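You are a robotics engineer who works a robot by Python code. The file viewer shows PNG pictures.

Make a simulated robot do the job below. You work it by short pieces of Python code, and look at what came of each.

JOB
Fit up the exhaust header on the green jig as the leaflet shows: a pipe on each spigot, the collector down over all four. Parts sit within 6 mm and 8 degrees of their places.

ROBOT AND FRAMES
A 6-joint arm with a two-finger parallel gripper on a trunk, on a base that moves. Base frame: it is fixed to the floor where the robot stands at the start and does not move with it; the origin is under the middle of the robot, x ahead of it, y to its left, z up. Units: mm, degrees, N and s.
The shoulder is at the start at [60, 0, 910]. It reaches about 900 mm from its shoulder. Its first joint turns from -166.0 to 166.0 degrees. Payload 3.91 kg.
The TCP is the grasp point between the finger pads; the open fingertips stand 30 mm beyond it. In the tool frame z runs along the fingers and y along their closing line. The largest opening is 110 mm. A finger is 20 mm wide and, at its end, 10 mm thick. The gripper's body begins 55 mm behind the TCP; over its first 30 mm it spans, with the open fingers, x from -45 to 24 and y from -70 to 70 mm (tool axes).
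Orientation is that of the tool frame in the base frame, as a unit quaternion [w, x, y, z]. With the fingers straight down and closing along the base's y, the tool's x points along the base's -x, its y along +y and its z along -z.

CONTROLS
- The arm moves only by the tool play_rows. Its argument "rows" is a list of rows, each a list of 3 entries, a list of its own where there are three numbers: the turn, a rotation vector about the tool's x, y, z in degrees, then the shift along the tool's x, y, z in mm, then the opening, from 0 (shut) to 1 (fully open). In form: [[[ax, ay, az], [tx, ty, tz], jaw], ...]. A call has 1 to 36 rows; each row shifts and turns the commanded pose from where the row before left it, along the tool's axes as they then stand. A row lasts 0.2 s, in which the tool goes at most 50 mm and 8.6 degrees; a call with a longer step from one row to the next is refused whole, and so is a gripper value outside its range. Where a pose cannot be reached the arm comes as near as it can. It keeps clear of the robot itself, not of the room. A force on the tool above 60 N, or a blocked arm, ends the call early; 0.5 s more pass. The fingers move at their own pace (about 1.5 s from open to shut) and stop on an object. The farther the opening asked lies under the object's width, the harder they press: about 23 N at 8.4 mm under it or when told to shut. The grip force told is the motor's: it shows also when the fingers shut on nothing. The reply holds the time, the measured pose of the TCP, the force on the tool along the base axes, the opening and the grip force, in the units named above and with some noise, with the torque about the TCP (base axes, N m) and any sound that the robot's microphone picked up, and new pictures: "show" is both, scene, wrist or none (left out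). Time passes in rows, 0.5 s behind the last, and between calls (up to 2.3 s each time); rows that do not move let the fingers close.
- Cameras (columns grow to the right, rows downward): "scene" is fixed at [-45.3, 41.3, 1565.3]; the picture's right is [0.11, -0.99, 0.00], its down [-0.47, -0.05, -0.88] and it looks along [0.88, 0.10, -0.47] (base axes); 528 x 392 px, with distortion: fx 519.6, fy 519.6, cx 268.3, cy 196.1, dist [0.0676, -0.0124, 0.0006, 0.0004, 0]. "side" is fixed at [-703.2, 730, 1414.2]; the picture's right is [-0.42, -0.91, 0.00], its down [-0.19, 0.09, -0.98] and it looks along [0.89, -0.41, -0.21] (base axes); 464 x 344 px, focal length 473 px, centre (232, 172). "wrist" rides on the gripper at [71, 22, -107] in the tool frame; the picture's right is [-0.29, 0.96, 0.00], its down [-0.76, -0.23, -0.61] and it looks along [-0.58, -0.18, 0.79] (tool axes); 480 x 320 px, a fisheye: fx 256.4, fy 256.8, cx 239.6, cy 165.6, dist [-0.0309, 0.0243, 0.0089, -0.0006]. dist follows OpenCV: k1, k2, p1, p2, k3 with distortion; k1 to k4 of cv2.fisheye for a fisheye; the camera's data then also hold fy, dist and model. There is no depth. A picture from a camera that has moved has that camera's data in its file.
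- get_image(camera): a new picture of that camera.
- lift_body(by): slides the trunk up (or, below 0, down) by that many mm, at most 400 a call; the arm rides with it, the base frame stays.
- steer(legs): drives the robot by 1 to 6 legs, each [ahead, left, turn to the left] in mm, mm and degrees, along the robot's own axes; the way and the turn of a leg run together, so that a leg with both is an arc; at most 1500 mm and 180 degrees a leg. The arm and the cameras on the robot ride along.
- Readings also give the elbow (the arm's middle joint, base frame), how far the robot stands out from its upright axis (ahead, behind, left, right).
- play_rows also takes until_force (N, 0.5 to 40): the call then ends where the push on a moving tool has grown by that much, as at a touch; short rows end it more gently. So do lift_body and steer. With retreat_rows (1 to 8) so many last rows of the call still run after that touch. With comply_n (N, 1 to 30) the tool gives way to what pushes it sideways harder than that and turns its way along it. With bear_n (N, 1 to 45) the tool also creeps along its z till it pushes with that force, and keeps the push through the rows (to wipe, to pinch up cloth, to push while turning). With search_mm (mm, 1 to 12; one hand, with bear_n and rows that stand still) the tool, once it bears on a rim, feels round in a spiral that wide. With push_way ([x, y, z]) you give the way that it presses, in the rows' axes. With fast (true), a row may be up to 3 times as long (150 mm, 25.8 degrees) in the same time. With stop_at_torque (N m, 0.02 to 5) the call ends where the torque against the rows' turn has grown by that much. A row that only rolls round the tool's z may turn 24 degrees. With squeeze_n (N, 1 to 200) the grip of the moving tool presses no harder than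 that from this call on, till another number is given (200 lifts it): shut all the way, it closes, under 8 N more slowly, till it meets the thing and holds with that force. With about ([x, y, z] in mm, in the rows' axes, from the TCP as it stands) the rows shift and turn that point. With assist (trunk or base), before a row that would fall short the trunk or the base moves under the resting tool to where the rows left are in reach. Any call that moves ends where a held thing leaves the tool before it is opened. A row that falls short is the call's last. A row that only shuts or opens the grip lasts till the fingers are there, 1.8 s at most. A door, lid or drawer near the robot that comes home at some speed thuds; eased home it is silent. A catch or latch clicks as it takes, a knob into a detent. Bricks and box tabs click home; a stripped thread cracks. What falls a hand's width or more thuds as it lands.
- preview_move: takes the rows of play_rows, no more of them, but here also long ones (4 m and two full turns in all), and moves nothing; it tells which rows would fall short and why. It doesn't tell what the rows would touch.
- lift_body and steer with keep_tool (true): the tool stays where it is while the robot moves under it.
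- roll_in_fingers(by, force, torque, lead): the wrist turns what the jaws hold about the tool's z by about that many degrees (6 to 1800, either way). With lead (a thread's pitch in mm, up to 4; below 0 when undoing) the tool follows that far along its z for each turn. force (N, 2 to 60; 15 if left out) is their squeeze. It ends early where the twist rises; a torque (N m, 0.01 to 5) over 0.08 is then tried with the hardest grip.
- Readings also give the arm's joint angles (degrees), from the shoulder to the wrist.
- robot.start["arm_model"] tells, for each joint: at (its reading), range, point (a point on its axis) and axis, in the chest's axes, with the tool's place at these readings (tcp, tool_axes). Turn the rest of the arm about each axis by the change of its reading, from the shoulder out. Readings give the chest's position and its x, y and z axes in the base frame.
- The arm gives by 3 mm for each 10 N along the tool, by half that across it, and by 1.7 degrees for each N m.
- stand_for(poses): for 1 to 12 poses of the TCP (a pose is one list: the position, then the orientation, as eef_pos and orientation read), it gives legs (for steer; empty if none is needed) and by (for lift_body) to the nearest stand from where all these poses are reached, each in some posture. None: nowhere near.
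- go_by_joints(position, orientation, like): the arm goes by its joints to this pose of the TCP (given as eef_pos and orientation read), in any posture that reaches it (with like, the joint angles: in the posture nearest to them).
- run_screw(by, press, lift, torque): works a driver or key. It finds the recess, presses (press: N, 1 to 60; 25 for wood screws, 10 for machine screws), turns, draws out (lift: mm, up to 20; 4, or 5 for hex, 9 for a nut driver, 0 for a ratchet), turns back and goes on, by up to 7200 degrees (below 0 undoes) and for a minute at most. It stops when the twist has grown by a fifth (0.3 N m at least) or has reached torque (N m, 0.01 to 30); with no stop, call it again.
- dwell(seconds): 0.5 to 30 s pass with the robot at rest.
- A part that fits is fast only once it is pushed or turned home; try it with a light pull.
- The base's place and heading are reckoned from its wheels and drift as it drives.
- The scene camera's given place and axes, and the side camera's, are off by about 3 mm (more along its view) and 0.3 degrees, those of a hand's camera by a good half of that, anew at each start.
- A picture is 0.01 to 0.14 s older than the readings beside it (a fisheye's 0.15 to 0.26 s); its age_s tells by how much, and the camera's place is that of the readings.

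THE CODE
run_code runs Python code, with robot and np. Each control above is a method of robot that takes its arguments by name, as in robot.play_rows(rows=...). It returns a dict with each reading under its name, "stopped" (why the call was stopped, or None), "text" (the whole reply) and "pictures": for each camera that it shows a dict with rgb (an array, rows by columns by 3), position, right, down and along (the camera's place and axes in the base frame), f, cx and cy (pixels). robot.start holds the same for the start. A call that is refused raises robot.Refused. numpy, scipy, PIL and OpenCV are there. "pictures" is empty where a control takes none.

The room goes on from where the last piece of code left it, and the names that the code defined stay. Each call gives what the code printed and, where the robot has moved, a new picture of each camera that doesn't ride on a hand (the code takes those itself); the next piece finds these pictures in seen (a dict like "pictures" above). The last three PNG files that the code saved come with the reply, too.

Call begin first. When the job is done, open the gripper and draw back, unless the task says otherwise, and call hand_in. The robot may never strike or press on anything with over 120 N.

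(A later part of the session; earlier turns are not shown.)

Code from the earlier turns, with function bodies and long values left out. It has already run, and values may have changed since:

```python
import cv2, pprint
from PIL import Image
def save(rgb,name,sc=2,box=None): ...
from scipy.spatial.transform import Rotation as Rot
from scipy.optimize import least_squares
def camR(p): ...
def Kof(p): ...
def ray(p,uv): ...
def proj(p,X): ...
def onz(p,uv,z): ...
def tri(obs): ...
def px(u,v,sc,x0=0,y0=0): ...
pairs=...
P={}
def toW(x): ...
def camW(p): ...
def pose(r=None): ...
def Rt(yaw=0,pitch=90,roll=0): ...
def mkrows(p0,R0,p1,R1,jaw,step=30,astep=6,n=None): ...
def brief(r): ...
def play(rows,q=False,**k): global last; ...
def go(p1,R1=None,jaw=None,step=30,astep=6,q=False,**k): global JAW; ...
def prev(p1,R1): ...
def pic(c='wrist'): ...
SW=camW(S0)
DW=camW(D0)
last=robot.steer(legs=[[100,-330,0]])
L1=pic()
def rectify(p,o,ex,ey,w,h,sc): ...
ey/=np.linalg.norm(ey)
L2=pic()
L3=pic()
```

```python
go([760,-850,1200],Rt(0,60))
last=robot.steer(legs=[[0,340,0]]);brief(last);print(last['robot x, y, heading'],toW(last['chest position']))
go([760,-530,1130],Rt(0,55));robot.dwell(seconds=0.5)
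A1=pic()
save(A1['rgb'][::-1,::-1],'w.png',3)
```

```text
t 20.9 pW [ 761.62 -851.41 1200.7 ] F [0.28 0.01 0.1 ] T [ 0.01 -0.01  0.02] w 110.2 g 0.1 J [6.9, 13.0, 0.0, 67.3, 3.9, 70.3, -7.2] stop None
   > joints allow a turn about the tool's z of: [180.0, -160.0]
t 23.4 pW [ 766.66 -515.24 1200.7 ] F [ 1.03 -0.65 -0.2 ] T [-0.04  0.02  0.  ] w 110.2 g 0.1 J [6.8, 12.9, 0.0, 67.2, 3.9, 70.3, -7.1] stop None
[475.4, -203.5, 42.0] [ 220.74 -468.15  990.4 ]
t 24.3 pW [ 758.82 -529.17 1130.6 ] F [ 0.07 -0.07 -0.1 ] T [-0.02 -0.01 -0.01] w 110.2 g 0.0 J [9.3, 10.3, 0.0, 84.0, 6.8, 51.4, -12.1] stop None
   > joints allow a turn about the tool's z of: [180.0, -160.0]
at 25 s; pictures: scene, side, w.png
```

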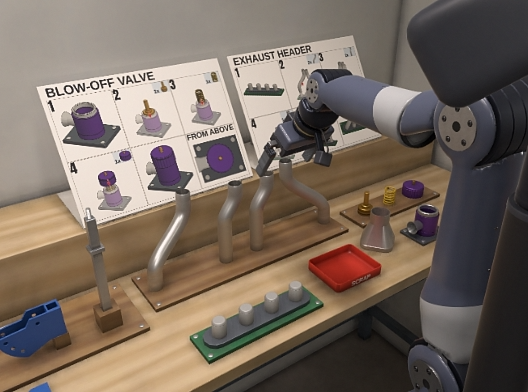

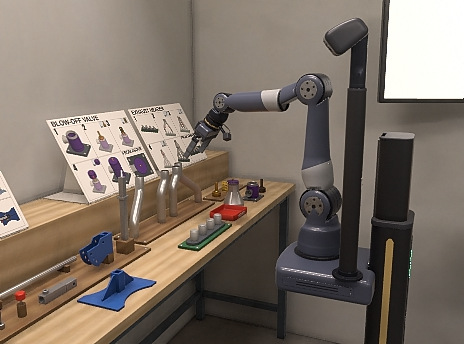

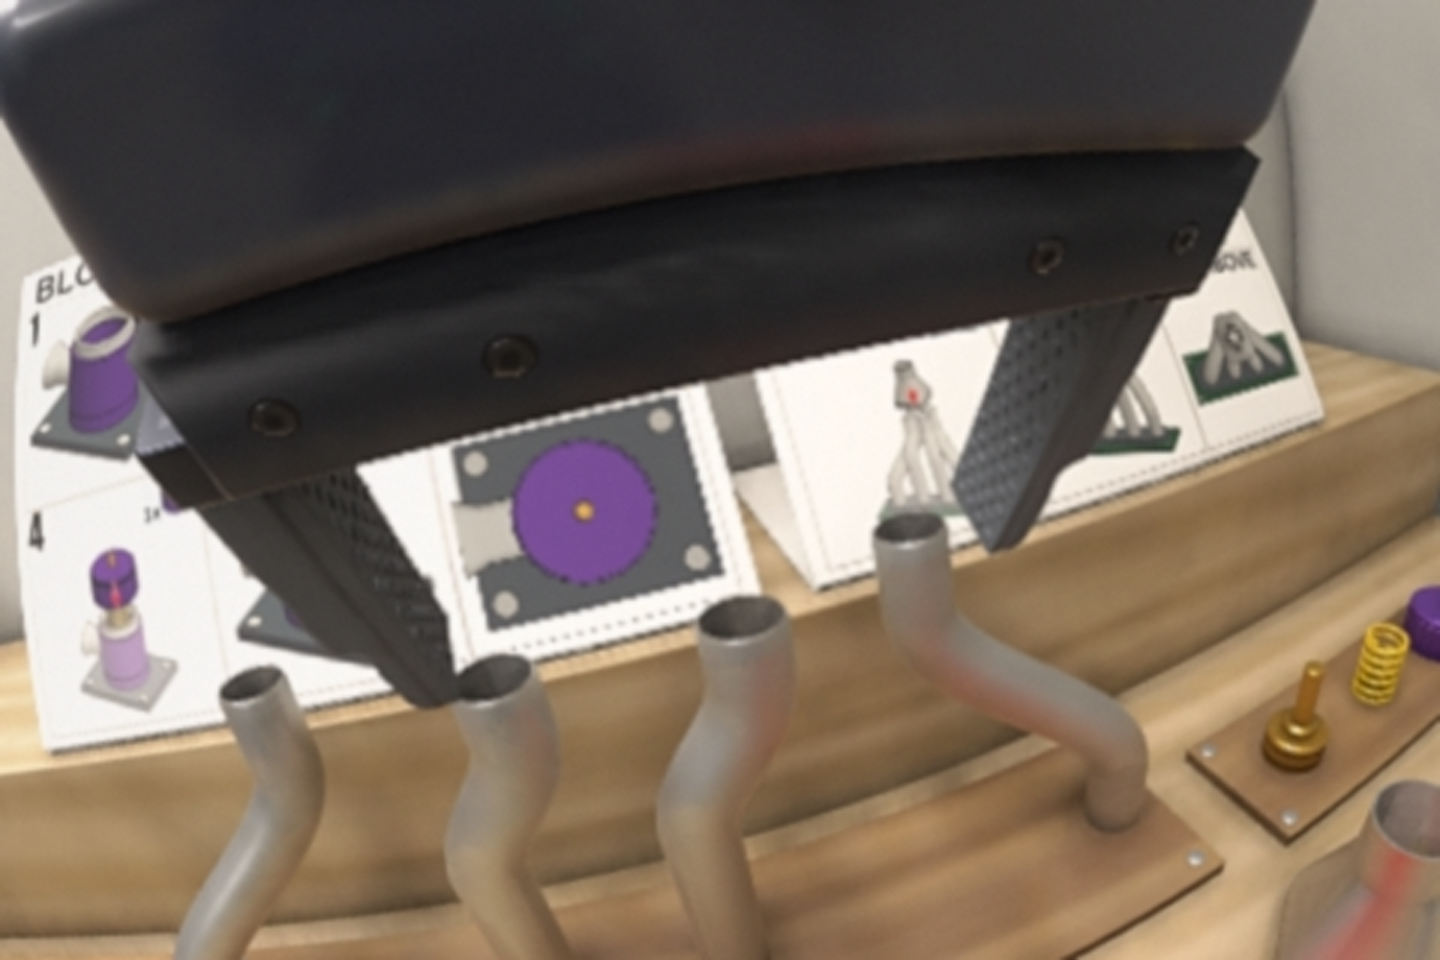

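```python
def meanpose(n=4):
    global last
    ps=[];Rs=[]
    for i in range(n):
        last=robot.dwell(seconds=0.5);p,R=pose();ps.append(p);Rs.append(R)
    return np.mean(ps,0),Rot.from_matrix(np.array(Rs)).mean().as_matrix(),np.std(ps,0)
def snap(n=3):
    robot.dwell(seconds=0.5)
    ps=[pic() for i in range(n)]
    q=dict(ps[-1]);q['rgb']=np.mean([p['rgb'] for p in ps],0).round().astype(np.uint8)
    for k in ('position','right','down','along'): q[k]=np.mean([p[k] for p in ps],0)
    q['sd']=np.std([p['position'] for p in ps],0)
    return q
V={}
for name,p,R in [('r1',[820,-330,1120],Rt(0,85)),('r2',[820,-520,1120],Rt(0,85)),('r3',[820,-700,1120],Rt(0,85))]:
    go(p,R);V[name]=snap();print(meanpose(),V[name]['sd'])
    save(V[name]['rgb'][::-1,::-1],name+'.png',3)
```

```text
t 26.8 pW [ 822.02 -328.66 1119.3 ] F [-1.14  0.22 -0.9 ] T [ 0.02 -0.01 -0.01] w 110.2 g 0.0 J [-15.0, 38.8, 0.0, 40.7, -1.3, 95.4, 14.6] stop None
   > joints allow a turn about the tool's z of: [150.0, -180.0]
(array([ 822.11, -329.01, 1119.3 ]), array([[-1.  , -0.  ,  0.09],
       [-0.  ,  1.  ,  0.  ],
       [-0.09,  0.  , -1.  ]]), array([0., 0., 0.])) [0. 0. 0.]
t 31.3 pW [ 821.54 -520.79 1120.  ] F [ 0.32 -0.69  0.1 ] T [-0.03  0.01  0.02] w 110.2 g 0.1 J [5.6, 35.5, 0.0, 45.7, 0.7, 93.5, -5.8] stop None
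   > joints allow a turn about the tool's z of: [170.0, -160.0]
(array([ 821.53, -520.5 , 1120.  ]), array([[-1.  , -0.  ,  0.09],
       [-0.  ,  1.  ,  0.  ],
       [-0.09,  0.  , -1.  ]]), array([0., 0., 0.])) [0. 0. 0.]
t 35.6 pW [ 816.2  -701.27 1122.1 ] F [-1.28  0.07  0.1 ] T [-0.04  0.01  0.  ] w 110.2 g 0.1 J [24.0, 44.9, 0.0, 30.2, 1.9, 100.5, -23.4] stop None
   > joints allow a turn about the tool's z of: [190.0, -140.0]
(array([ 816.47, -700.97, 1122.5 ]), array([[-1.  ,  0.  ,  0.08],
       [ 0.  ,  1.  , -0.  ],
       [-0.08, -0.  , -1.  ]]), array([0., 0., 0.])) [0. 0. 0.]
at 38 s; pictures: scene, side, r1.png, r2.png, r3.png
```

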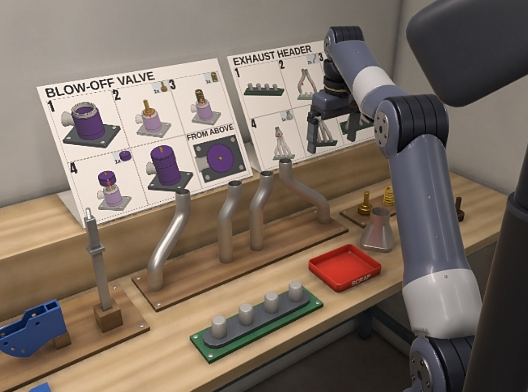

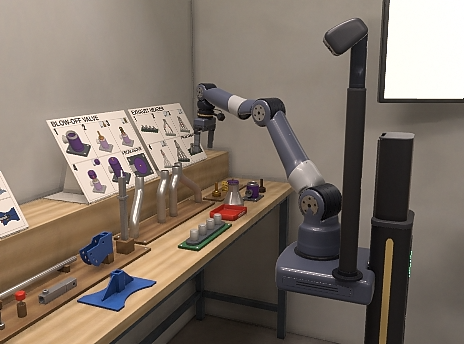

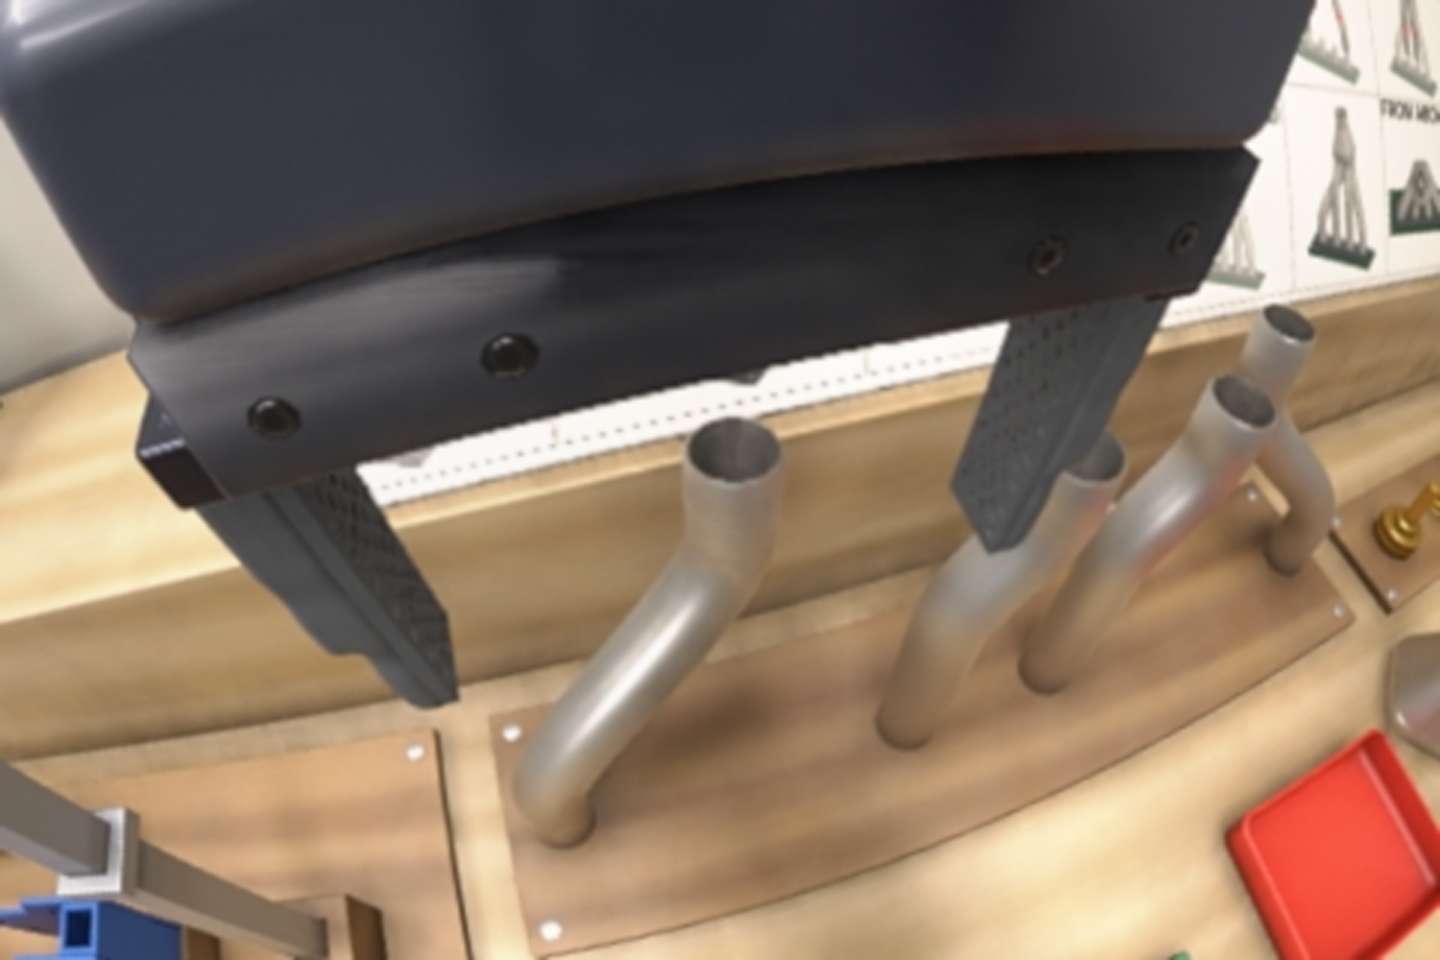

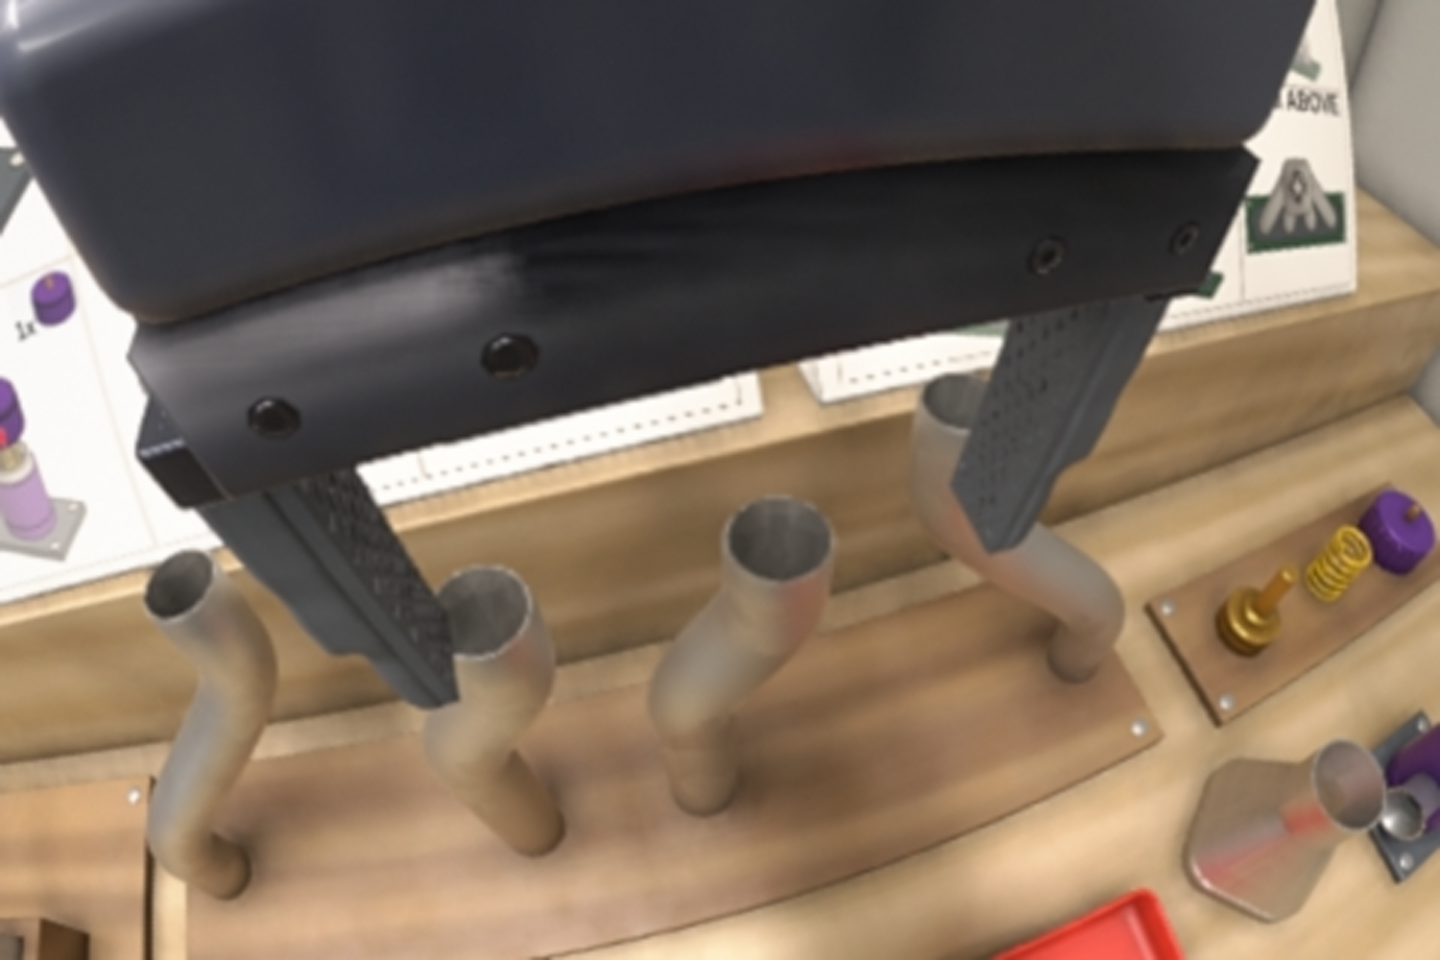

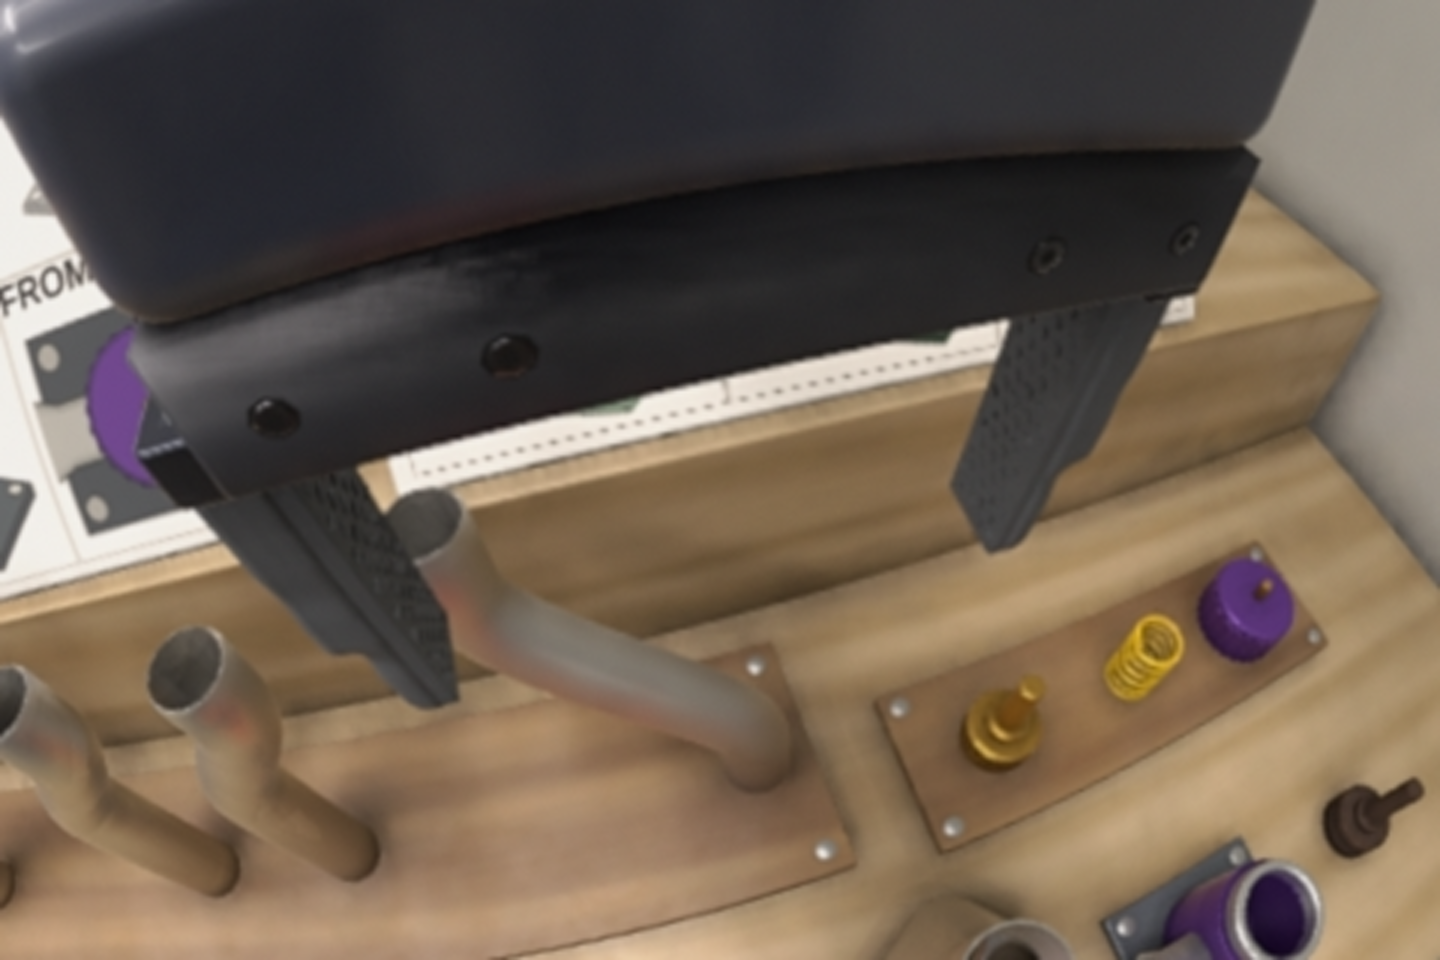

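```python
go([660,-760,1100],Rt(0,88));V['c1']=snap();save(V['c1']['rgb'][::-1,::-1],'c1.png',3)
go([640,-410,1100],Rt(0,88))
go([635,-400,980],Rt(0,88));V['j1']=snap();save(V['j1']['rgb'][::-1,::-1],'j1.png',3)
go([610,-400,990],Rt(0,65));V['j2']=snap();save(V['j2']['rgb'][::-1,::-1],'j2.png',3)
```

```text
t 40.1 pW [ 660.57 -759.35 1097.6 ] F [-0.73  0.39 -0.2 ] T [ 0.01 -0.01 -0.02] w 110.2 g 0.1 J [37.7, 26.6, 0.0, 62.7, 1.1, 89.0, -37.9] stop None
   > joints allow a turn about the tool's z of: [210.0, -130.0]
t 43.5 pW [ 640.15 -410.34 1103.6 ] F [0.28 0.01 0.  ] T [ 0.03  0.   -0.04] w 110.2 g 0.2 J [-9.5, 8.5, 0.0, 84.2, -0.2, 85.4, 9.4] stop None
   > joints allow a turn about the tool's z of: [160.0, -180.0]
t 45.0 pW [ 634.06 -400.82  978.7 ] F [-0.45 -0.94 -0.2 ] T [0.   0.   0.05] w 110.2 g 0.1 J [-10.9, 14.4, 0.0, 100.2, -0.1, 63.6, 10.9] stop None
   > joints allow a turn about the tool's z of: [160.0, -180.0]
t 47.3 pW [ 611.72 -400.22  987.8 ] F [ 0.51 -0.33  0.  ] T [-0.    0.01  0.02] w 110.2 g 0.0 J [-16.1, 0.0, 0.0, 117.2, -11.2, 39.1, 22.9] stop None
   > joints allow a turn about the tool's z of: [150.0, -190.0]
at 48 s; pictures: scene, side, c1.png, j1.png, j2.png
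```

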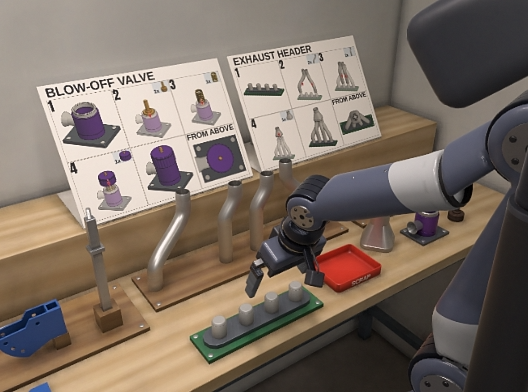

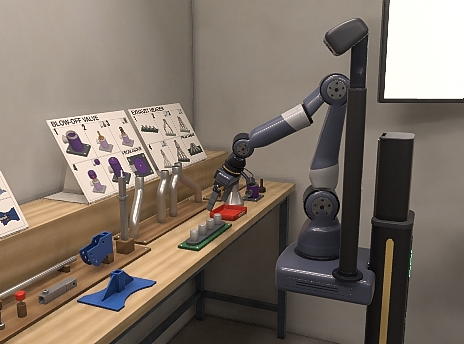

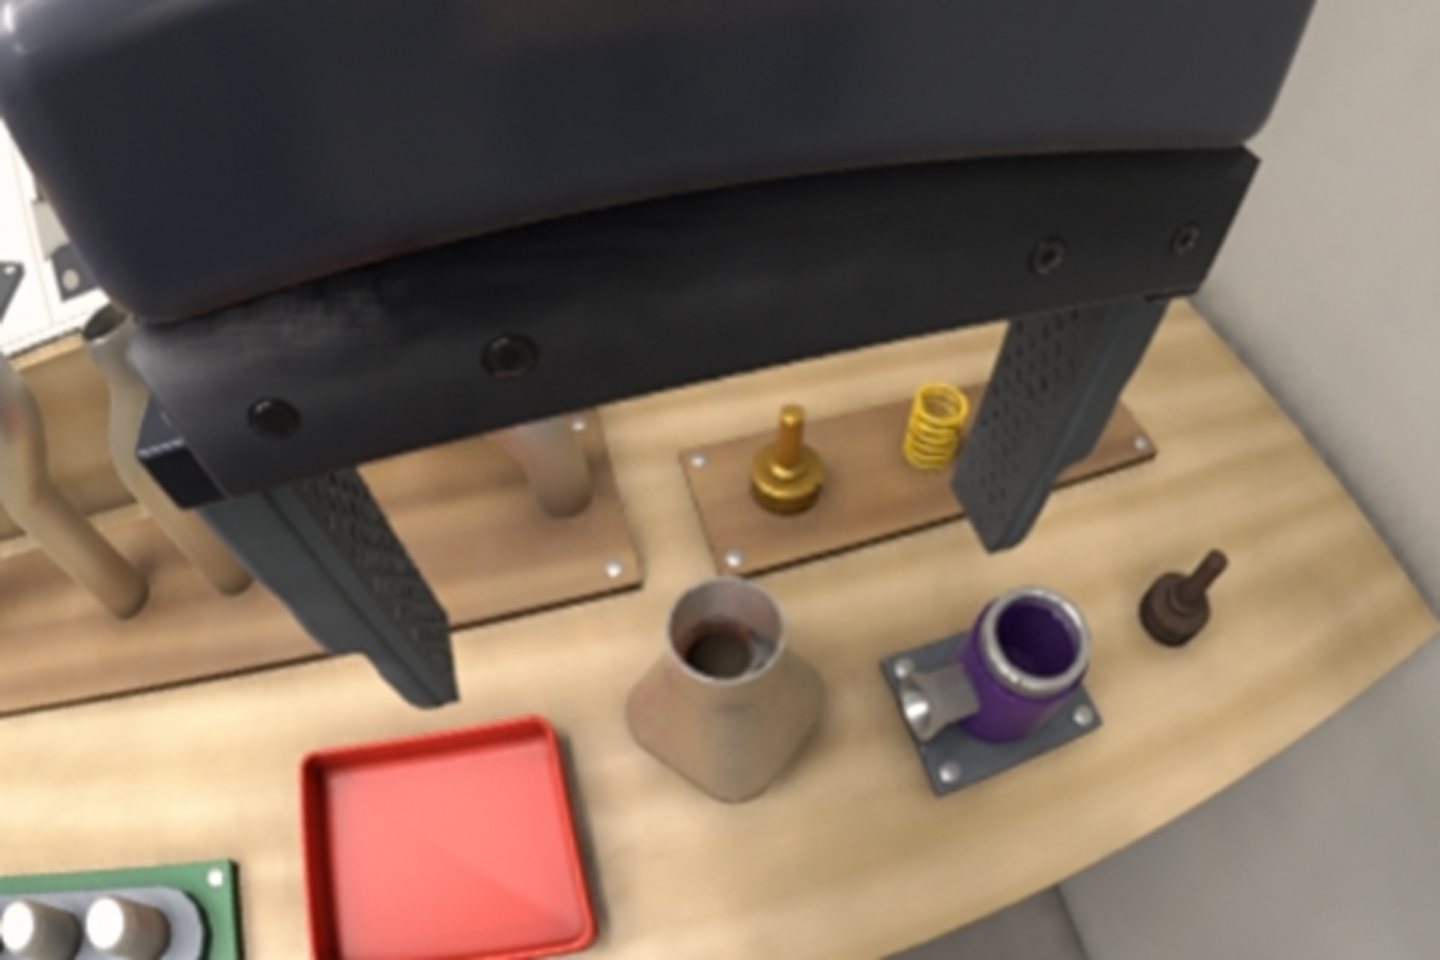

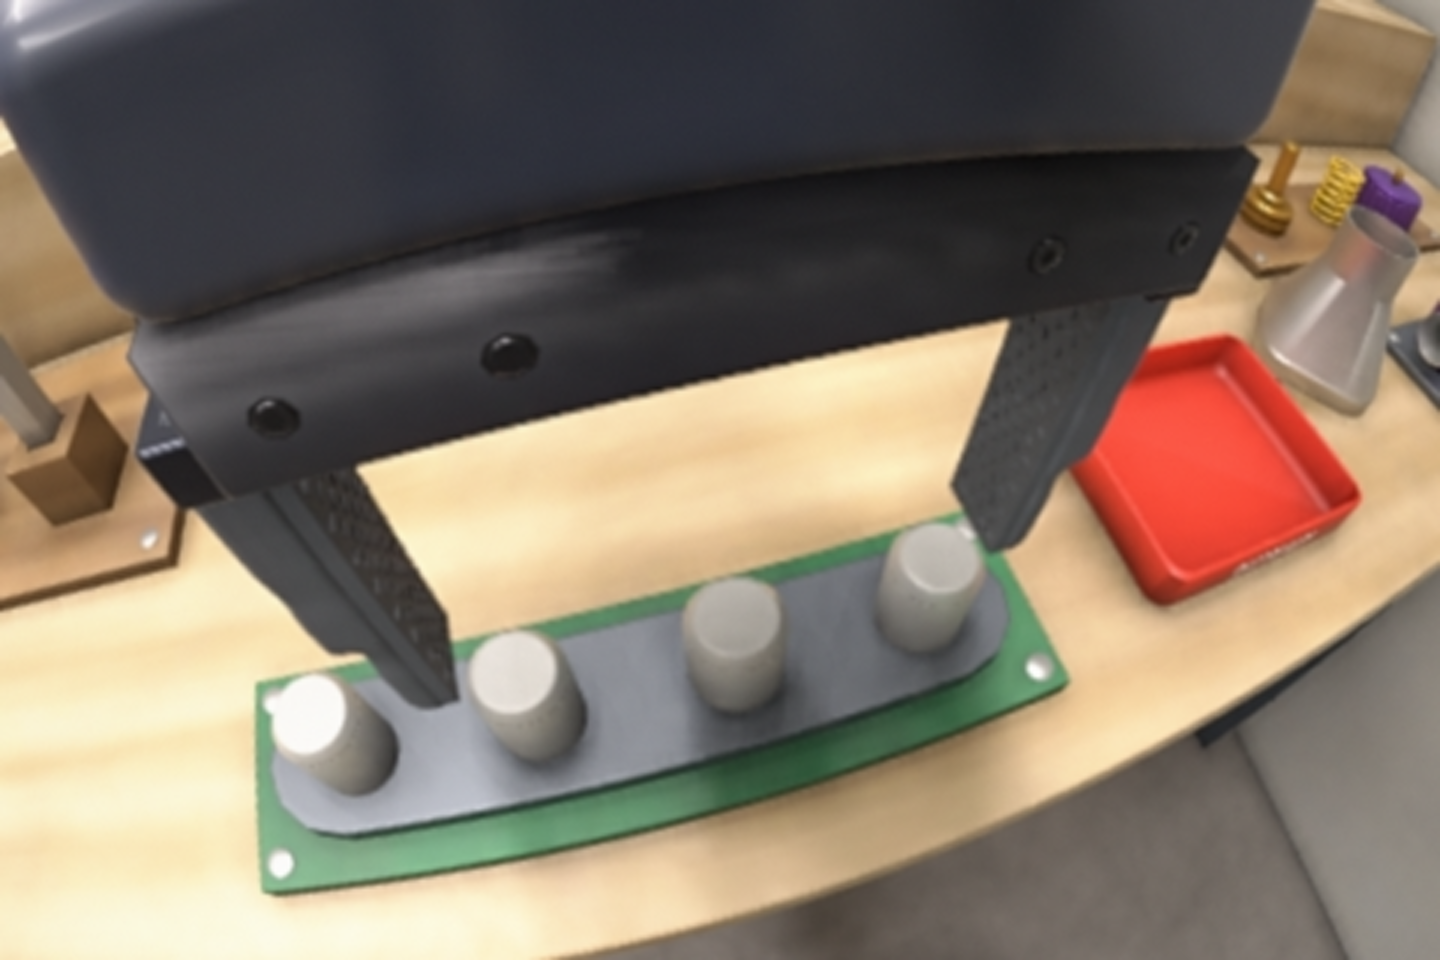

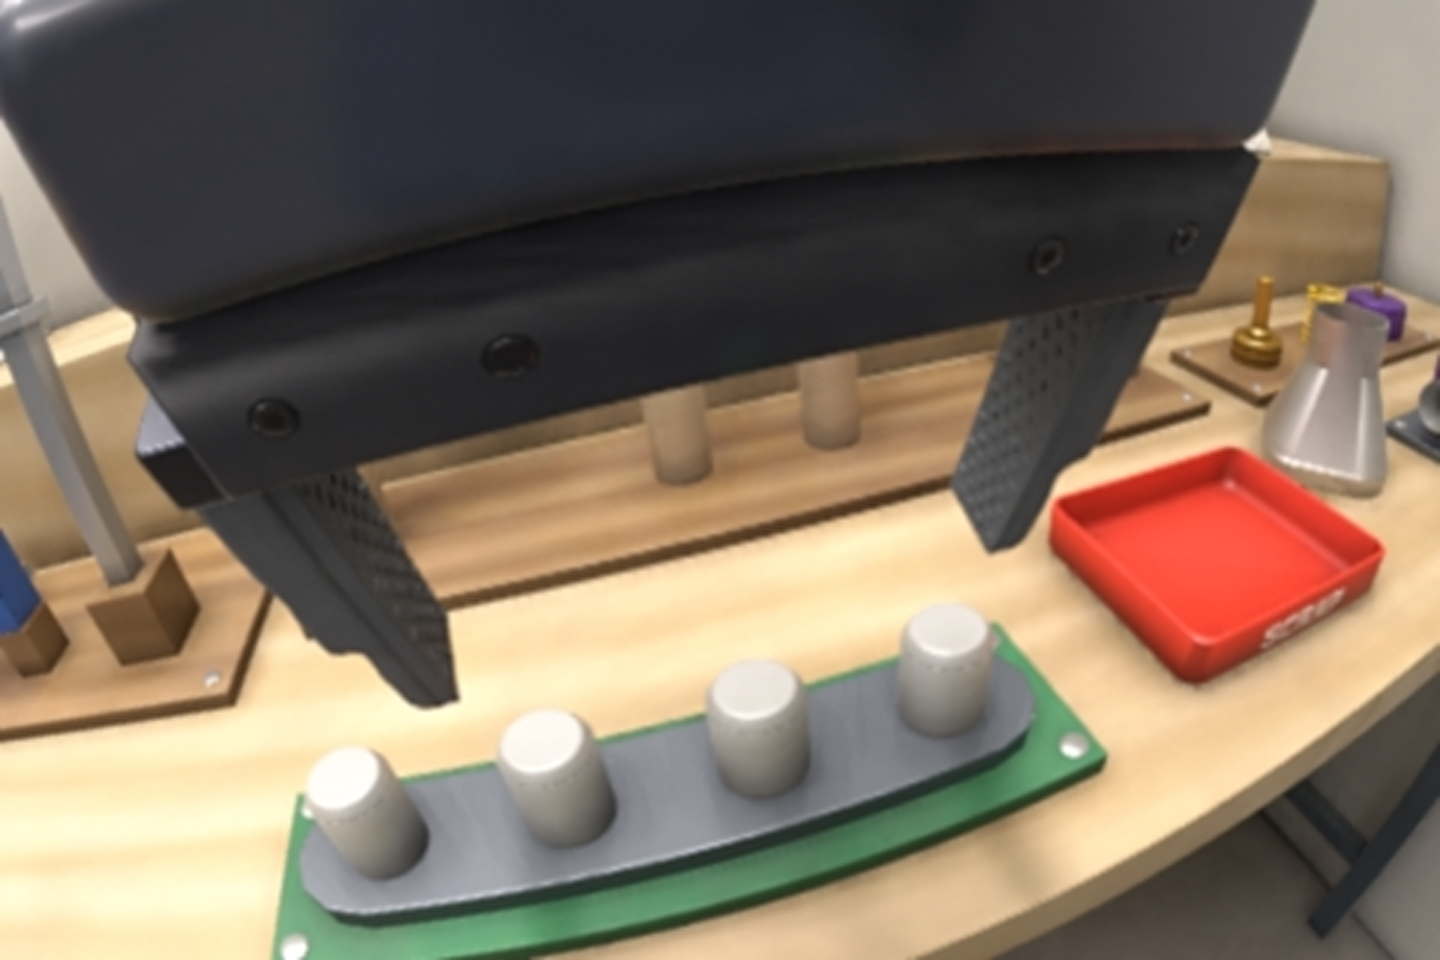

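```python
def fl(U,Vv,sc=3): return np.array([479-((U+.5)/sc-.5),319-((Vv+.5)/sc-.5)])
OB={'r1':dict(rackBL=(511,732),rackFL=(551,930),rackBR=(1251,495),rackFR=(1338,610),lbBR=(415,751),vbFL=(1392,595),p1top=(734,449),p3top=(1243,402),p4top=(1288,324)),
'r2':dict(lbBR=(133,796),rackFR=(1138,728),vbBL=(1166,608),vbFL=(1226,703),p1top=(180,584),p2top=(483,611),p3top=(779,539),col=(1347,785)),
'r3':dict(rackBR=(755,666),rackFR=(824,850),vbBL=(899,708),vbFL=(953,827),vbFR=(1314,636),p3top=(186,669),p4top=(424,522)),
'c1':dict(rackBR=(579,425),rackFR=(614,568),vbBL=(698,460),vbFL=(734,559),vbFR=(1141,442),col=(726,630),sp4=(106,925),sp3=(22,928)),
'j1':dict(jigFL=(281,863),jigFR=(1039,666),sp1=(308,713),sp2=(514,673),sp3=(738,617),sp4=(940,558),lbFR=(149,539),vbFL=(1260,258)),
'j2':dict(jigFL=(294,947),jigFR=(1073,745),sp1=(346,776),sp2=(546,741),sp3=(756,688),sp4=(948,628),lbFR=(211,680),rackFR=(1186,397),vbBL=(1188,355),vbFL=(1259,388))}
names=sorted({k for o in OB.values() for k in o})
for n in names:
    obs=[(V[v],fl(*o[n])) for v,o in OB.items() if n in o]
    if len(obs)>1:
        X,e=tri(obs);print(n,X,[tuple(x) for x in np.array(e).tolist()], toW(P[n]) if n in P else '')
go([640,-400,1010],Rt(0,85))
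go([640,-380,1000],Rt(45,80));V['j3']=snap();save(V['j3']['rgb'][::-1,::-1],'j3.png',3)
go([650,-430,1000],Rt(-45,80));V['j4']=snap();save(V['j4']['rgb'][::-1,::-1],'j4.png',3)
```

```text
col [ 712.9  -776.83  939.6 ] [(0.1, -0.6), (-0.2, 0.7)] 
jigFL [ 620.74 -252.78  860.66] [(-0.3, 0.1), (0.3, -0.0)] [ 633.29 -265.35  853.81]
jigFR [ 619.29 -504.81  860.41] [(0.8, -0.2), (-0.8, 0.4)] [ 634.22 -522.66  851.24]
lbBR [ 912.08 -183.3   861.83] [(-0.1, -0.5), (0.1, 0.4)] 
lbFR [ 773.74 -176.32  853.39] [(-0.2, 0.0), (0.2, 0.0)] 
p1top [ 897.64 -353.92 1047.15] [(-0.1, -0.6), (0.1, 0.5)] [ 915.58 -370.33 1040.94]
p3top [ 858.39 -547.17 1050.68] [(-0.0, -0.1), (0.1, 0.5), (-0.1, -0.4)] [ 877.75 -566.54 1045.2 ]
p4top [ 896.22 -628.9  1046.23] [(0.0, 0.2), (-0.1, -0.3)] [ 916.17 -650.03 1041.17]
rackBR [ 909.47 -743.77  859.35] [(0.1, -0.5), (0.2, -0.3), (-0.2, 0.8)] [ 928.1  -764.37  854.19]
rackFR [ 803.5  -743.03  859.7 ] [(0.4, -0.5), (0.6, 0.0), (-0.1, -0.3), (-0.0, 0.8), (-0.8, 0.3)] 
sp1 [ 650.79 -288.46  901.85] [(-1.0, 0.1), (1.0, 0.0)] [ 662.54 -302.75  896.73]
sp2 [ 650.11 -349.24  901.15] [(-0.6, 0.1), (0.6, -0.1)] [ 663.11 -363.53  897.14]
sp3 [ 648.35 -409.81  902.47] [(0.4, 0.8), (0.0, -1.0), (-0.8, -0.3)] [ 661.36 -422.98  898.74]
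sp4 [ 647.39 -468.84  903.93] [(0.2, 0.5), (0.5, -0.8), (-0.9, 0.2)] [ 660.37 -482.97  899.88]
vbBL [ 861.67 -806.69  857.38] [(0.8, -0.6), (0.2, -0.3), (-0.7, 0.4), (-0.1, 0.4)] 
vbFL [ 790.38 -805.58  859.82] [(0.1, -0.1), (0.5, -0.3), (-0.1, -0.6), (-0.5, 0.8), (0.3, -0.1), (-0.2, 0.4)] 
vbFR [  788.42 -1086.14   859.87] [(0.2, -0.2), (-0.2, 0.2)] 
t 49.1 pW [ 639.89 -400.02 1010.5 ] F [-0.12 -0.43  0.3 ] T [0.01 0.01 0.01] w 110.2 g 0.0 J [-11.5, 11.2, 0.0, 97.7, -0.8, 66.1, 11.5] stop None
   > joints allow a turn about the tool's z of: [160.0, -180.0]
t 51.0 pW [ 639.47 -379.72 1000.8 ] F [-0.04 -0.5  -0.8 ] T [ 0.02 -0.02 -0.03] w 110.2 g 0.1 J [-11.0, 10.7, 0.0, 100.7, 6.3, 60.3, -36.9] stop None
   > joints allow a turn about the tool's z of: [210.0, -130.0]
t 55.7 pW [ 649.16 -430.83  999.7 ] F [-0.25 -0.58 -0.4 ] T [0.01 0.01 0.01] w 110.2 g 0.0 J [-10.7, 12.5, 0.0, 98.8, -9.0, 63.4, 59.4] stop None
   > joints allow a turn about the tool's z of: [110.0, -230.0]
at 56 s; pictures: scene, side, j3.png, j4.png
```

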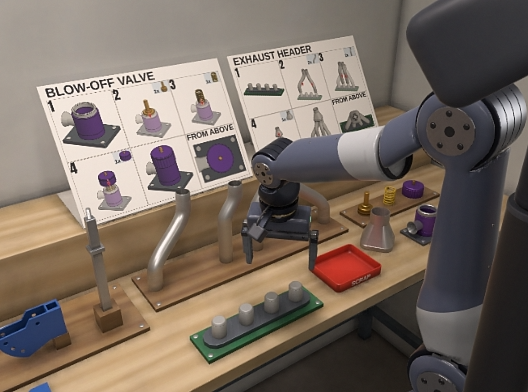

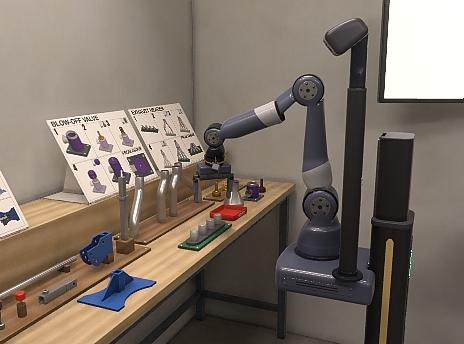

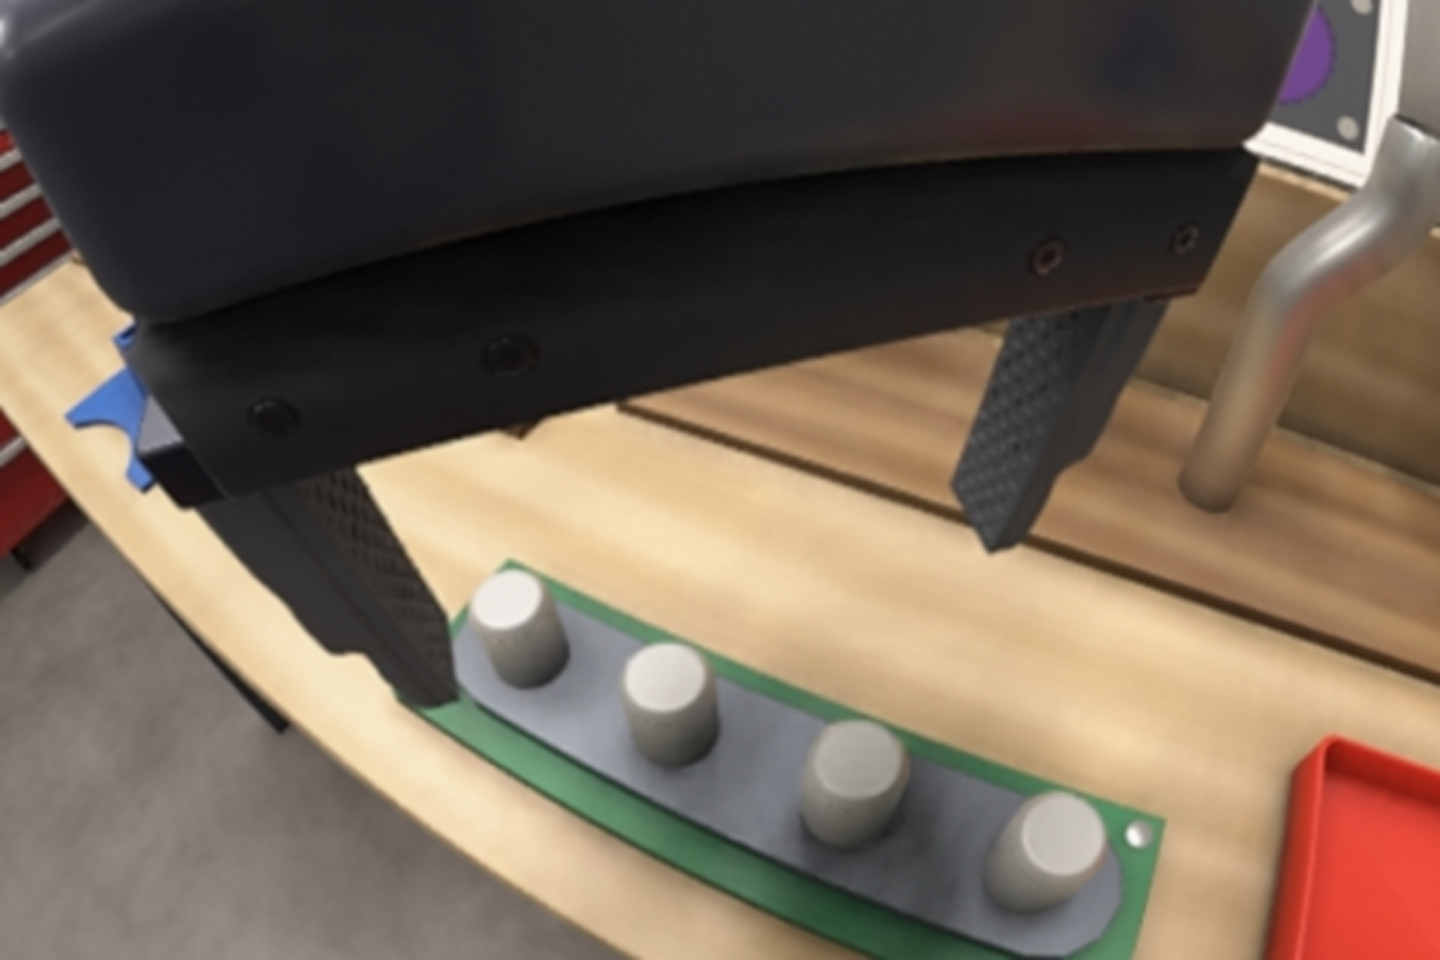

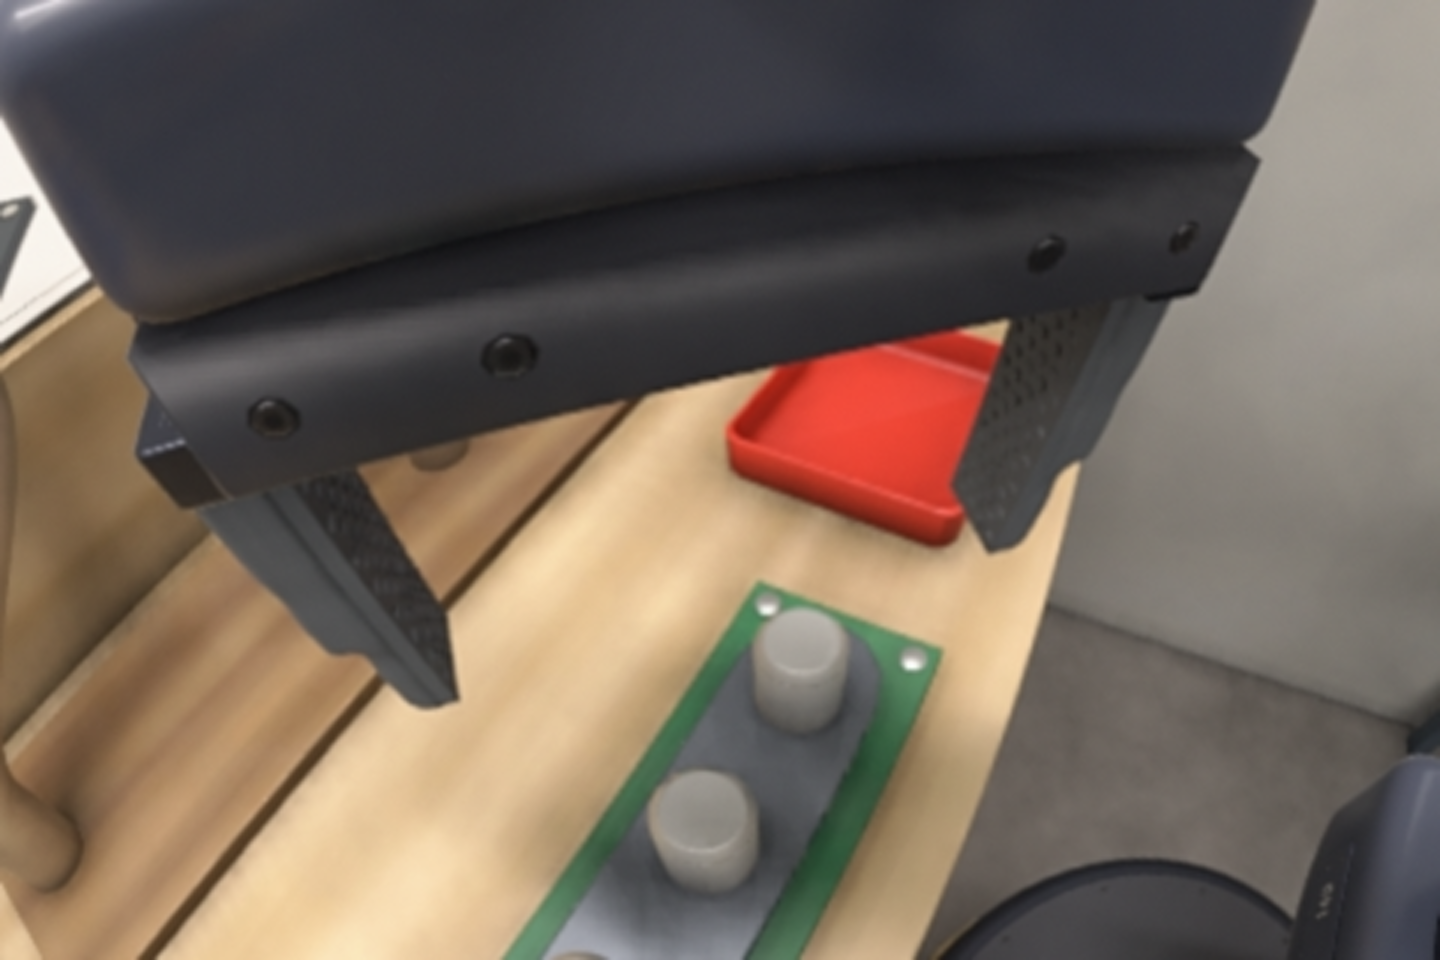

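```python
OB['j3']=dict(sp1=(507,600),sp2=(666,678),sp3=(858,760),sp4=(1062,832),jigBR=(1139,834))
OB['j4']=dict(sp4=(803,640),sp3=(703,809),jigBR=(767,603),jigFR=(913,659))
OB['c1']['jigBR']=(215,878)
def fix(p,d):
    q=dict(p);R=camR(p);q['position']=p['position']+R@d[:3]
    R2=R@Rot.from_rotvec(np.radians(d[3:])).as_matrix()
    q['right'],q['down'],q['along']=R2.T;return q
FS={k:px(*a,3) for k,(a,b) in pairs.items() if k[:2] in('sp','ji','ra') or k.endswith('top')}
FD={k:px(*b,6,90,140) for k,(a,b) in pairs.items() if k in FS}
FS.update(rackFR=px(1026,686,3),lbBR=px(344,862,3),lbFR=px(426,978,3),col=px(1141,634,3),vbBL=px(1033,637,3),vbFR=px(1305,581,3))
FD.update(lbFR=px(338,652,6,90,140))
names=sorted({k for o in OB.values() for k in o})
X0=[]
for n in names:
    obs=[(V[v],fl(*o[n])) for v,o in OB.items() if n in o]
    X0.append(tri(obs)[0] if len(obs)>1 else toW(P[n])+[-17,16,6])
def res(x):
    h,a,b=x[:6],x[6:12],x[12:18];X=dict(zip(names,x[18:].reshape(-1,3)));e=[]
    for v,o in OB.items():
        c=fix(V[v],h)
        e+=list((proj(c,[X[n] for n in o])-np.array([fl(*o[n]) for n in o])).ravel()/0.4)
    for c,F in((fix(SW,a),FS),(fix(DW,b),FD)):
        ns=[n for n in F if n in X]
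        e+=list((proj(c,[X[n] for n in ns])-np.array([F[n] for n in ns])).ravel()/0.3)
    e+=list(h[:3]/1.5)+list(h[3:]/0.2)+list(a[:3]/30)+list(a[3:]/1)+list(b[:3]/30)+list(b[3:]/1)
    return np.array(e)
sol=least_squares(res,np.r_[np.zeros(18),np.ravel(X0)])
print(sol.x[:18].reshape(3,6),np.sqrt(np.mean(sol.fun**2)))
HE=sol.x[:6];SC=fix(SW,sol.x[6:12]);DC=fix(DW,sol.x[12:18]);X=dict(zip(names,sol.x[18:].reshape(-1,3)))
for n in names: print(n,X[n])
for v,o in OB.items(): print(v,np.round(proj(fix(V[v],HE),[X[n] for n in o])-np.array([fl(*o[n]) for n in o]),1).tolist())
```

```text
[[  1.27   1.45   0.36  -0.26   0.02   0.16]
 [ -1.41  -0.93  -8.14  -0.23  -0.28   0.28]
 [  2.39  -8.83 -11.23  -0.3    0.12   0.39]] 0.7873797120759848
col [ 715.41 -775.68  941.25]
jigBR [ 679.77 -504.33  862.45]
jigFL [ 623.93 -251.22  861.05]
jigFR [ 622.52 -505.28  859.15]
lbBR [ 916.18 -182.21  862.88]
lbFR [ 770.12 -181.27  861.49]
p1top [ 899.99 -353.43 1049.05]
p2top [ 861.17 -462.09 1051.77]
p3top [ 860.75 -546.48 1052.08]
p4top [ 898.51 -628.35 1047.99]
rackBL [ 916.51 -236.09  861.71]
rackBR [ 912.85 -743.06  860.63]
rackFL [ 810.65 -235.16  860.77]
rackFR [ 806.36 -742.31  860.76]
sp1 [ 652.72 -288.1   904.09]
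sp2 [ 652.23 -348.52  903.47]
sp3 [ 651.84 -408.84  903.56]
sp4 [ 650.82 -468.26  904.88]
vbBL [ 864.46 -805.71  859.49]
vbFL [ 793.07 -804.7   861.14]
vbFR [  791.49 -1086.79   859.5 ]
r1 [[-0.2, -0.1], [-0.0, 0.1], [0.2, -0.2], [0.3, -0.3], [-0.1, -0.4], [-0.1, 0.2], [-0.3, -0.3], [0.1, 0.3], [0.1, 0.7]]
r2 [[-0.1, 0.3], [0.4, 0.1], [0.6, -0.3], [0.3, -0.2], [0.2, 0.4], [0.1, 0.2], [0.1, 0.6], [-0.4, -0.2]]
r3 [[0.2, -0.3], [-0.3, -0.5], [0.1, -0.3], [-0.3, -0.8], [0.2, -0.0], [-0.1, -0.8], [-0.1, -0.4]]
c1 [[-0.1, 0.5], [-0.1, 0.3], [-0.5, 0.2], [-0.4, 0.4], [-0.2, -0.1], [0.1, 0.5], [-0.0, 0.3], [0.4, 0.6], [-0.1, 0.3]]
j1 [[0.0, 0.0], [0.8, -0.1], [-0.9, -0.2], [-0.4, 0.2], [0.7, 0.0], [0.9, 0.2], [-0.1, -0.6], [0.7, 0.1]]
j2 [[-0.1, -0.2], [-0.7, -0.2], [0.6, 0.0], [0.6, 0.3], [-0.2, 0.2], [-0.3, 0.6], [-0.2, 0.5], [-0.2, 0.0], [0.4, 0.5], [0.3, 0.3]]
j3 [[0.1, 0.1], [0.0, -0.2], [-0.4, -0.4], [-0.1, -0.9], [-0.0, 0.4]]
j4 [[-0.1, -0.3], [-0.3, -0.2], [-0.5, -0.3], [0.4, -0.1]]
at 56 s; pictures: none, as the robot has not moved
```

```python
from scipy.ndimage import map_coordinates, gaussian_filter
VC={k:fix(v,HE) for k,v in V.items()};VC['A1']=fix(A1,HE)
def line(sh,n=60):
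    # shape: z1 (lower corner), z2 (upper corner), H, d, rb ; local x = offset direction
    z1,z2,H,d,rb=sh[:5];a=np.arctan2(d,z2-z1);t=rb*np.tan(a/2)
    L=[z1-t,rb*a,np.hypot(d,z2-z1)-2*t,rb*a,H-z2-t];cs=np.r_[0,np.cumsum(L)]
    s_=np.linspace(0,cs[-1],600);ang=np.interp(s_,cs,[0,0,a,a,0,0]);ds=s_[1]
    m=(ang[1:]+ang[:-1])/2
    x=np.r_[0,np.cumsum(np.sin(m))*ds];z=np.r_[0,np.cumsum(np.cos(m))*ds]
    i=np.linspace(0,599,n).astype(int)
    return np.c_[x,0*x,z][i],np.c_[np.sin(ang),0*x,np.cos(ang)][i]
def Rp(ps): # pose: x,y,z,yaw,lean (toward the offset),side lean
    return Rot.from_euler('ZYX',ps[3:6],degrees=True).as_matrix()
def outline(c,sh,ps,n=60,R=None):
    C,T=line(sh,n);R=Rp(ps) if R is None else R;C=C@R.T+ps[:3];T=T@R.T;r=sh[5]
    v=c['position']-C;v-=T*np.sum(v*T,1)[:,None];D=np.linalg.norm(v,axis=1)[:,None];v/=D
    w=np.cross(T,v);k=r/D
    N=np.r_[v*k+w*np.sqrt(1-k*k),v*k-w*np.sqrt(1-k*k)]
    Pt=np.r_[C,C]+r*N
    th=np.linspace(0,2*np.pi,24,endpoint=False);ring=np.c_[np.cos(th),np.sin(th),0*th]@R.T
    return Pt,N,C[-1]+r*ring,C[0]+r*ring,ring
def draw(c,items,sc=3,flip=True,box=None):
    im=cv2.resize(c['rgb'],None,fx=sc,fy=sc,interpolation=cv2.INTER_CUBIC)
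    for pts,col in items:
        for u in proj(c,np.array(pts).reshape(-1,3)):
            if np.all(np.abs(u)<3000): cv2.circle(im,tuple(int(x) for x in np.round(((u+.5)*sc-.5)*16)),16,col,-1,cv2.LINE_AA,4)
    if box: im=im[box[1]*sc:box[3]*sc,box[0]*sc:box[2]*sc]
    return np.ascontiguousarray(im[::-1,::-1]) if flip else im
def pitems(c,sh,ps,R=None):
    o=outline(c,sh,ps,R=R);return [(o[0],(255,0,0)),(o[2],(0,255,0)),(o[3],(0,255,255))]
SH={'o':np.array([48,155,194,98,35,16.]),'i':np.array([105,155,194,33,35,16.])}
PS={1:np.array([863,-253,859.5,-70,3,0.]),2:np.array([862,-429,858,-90,0,0.]),3:np.array([861,-514,858,-90,0,0.]),4:np.array([859,-729,859.5,69,3,0.])}
TY={1:'o',2:'i',3:'i',4:'o'}
for v in ('r1','r2','r3'):
    Image.fromarray(draw(VC[v],sum([pitems(VC[v],SH[TY[k]],PS[k]) for k in PS],[]))).save(v+'.png')
```

```text
at 56 s; pictures: r1.png, r2.png, r3.png
```

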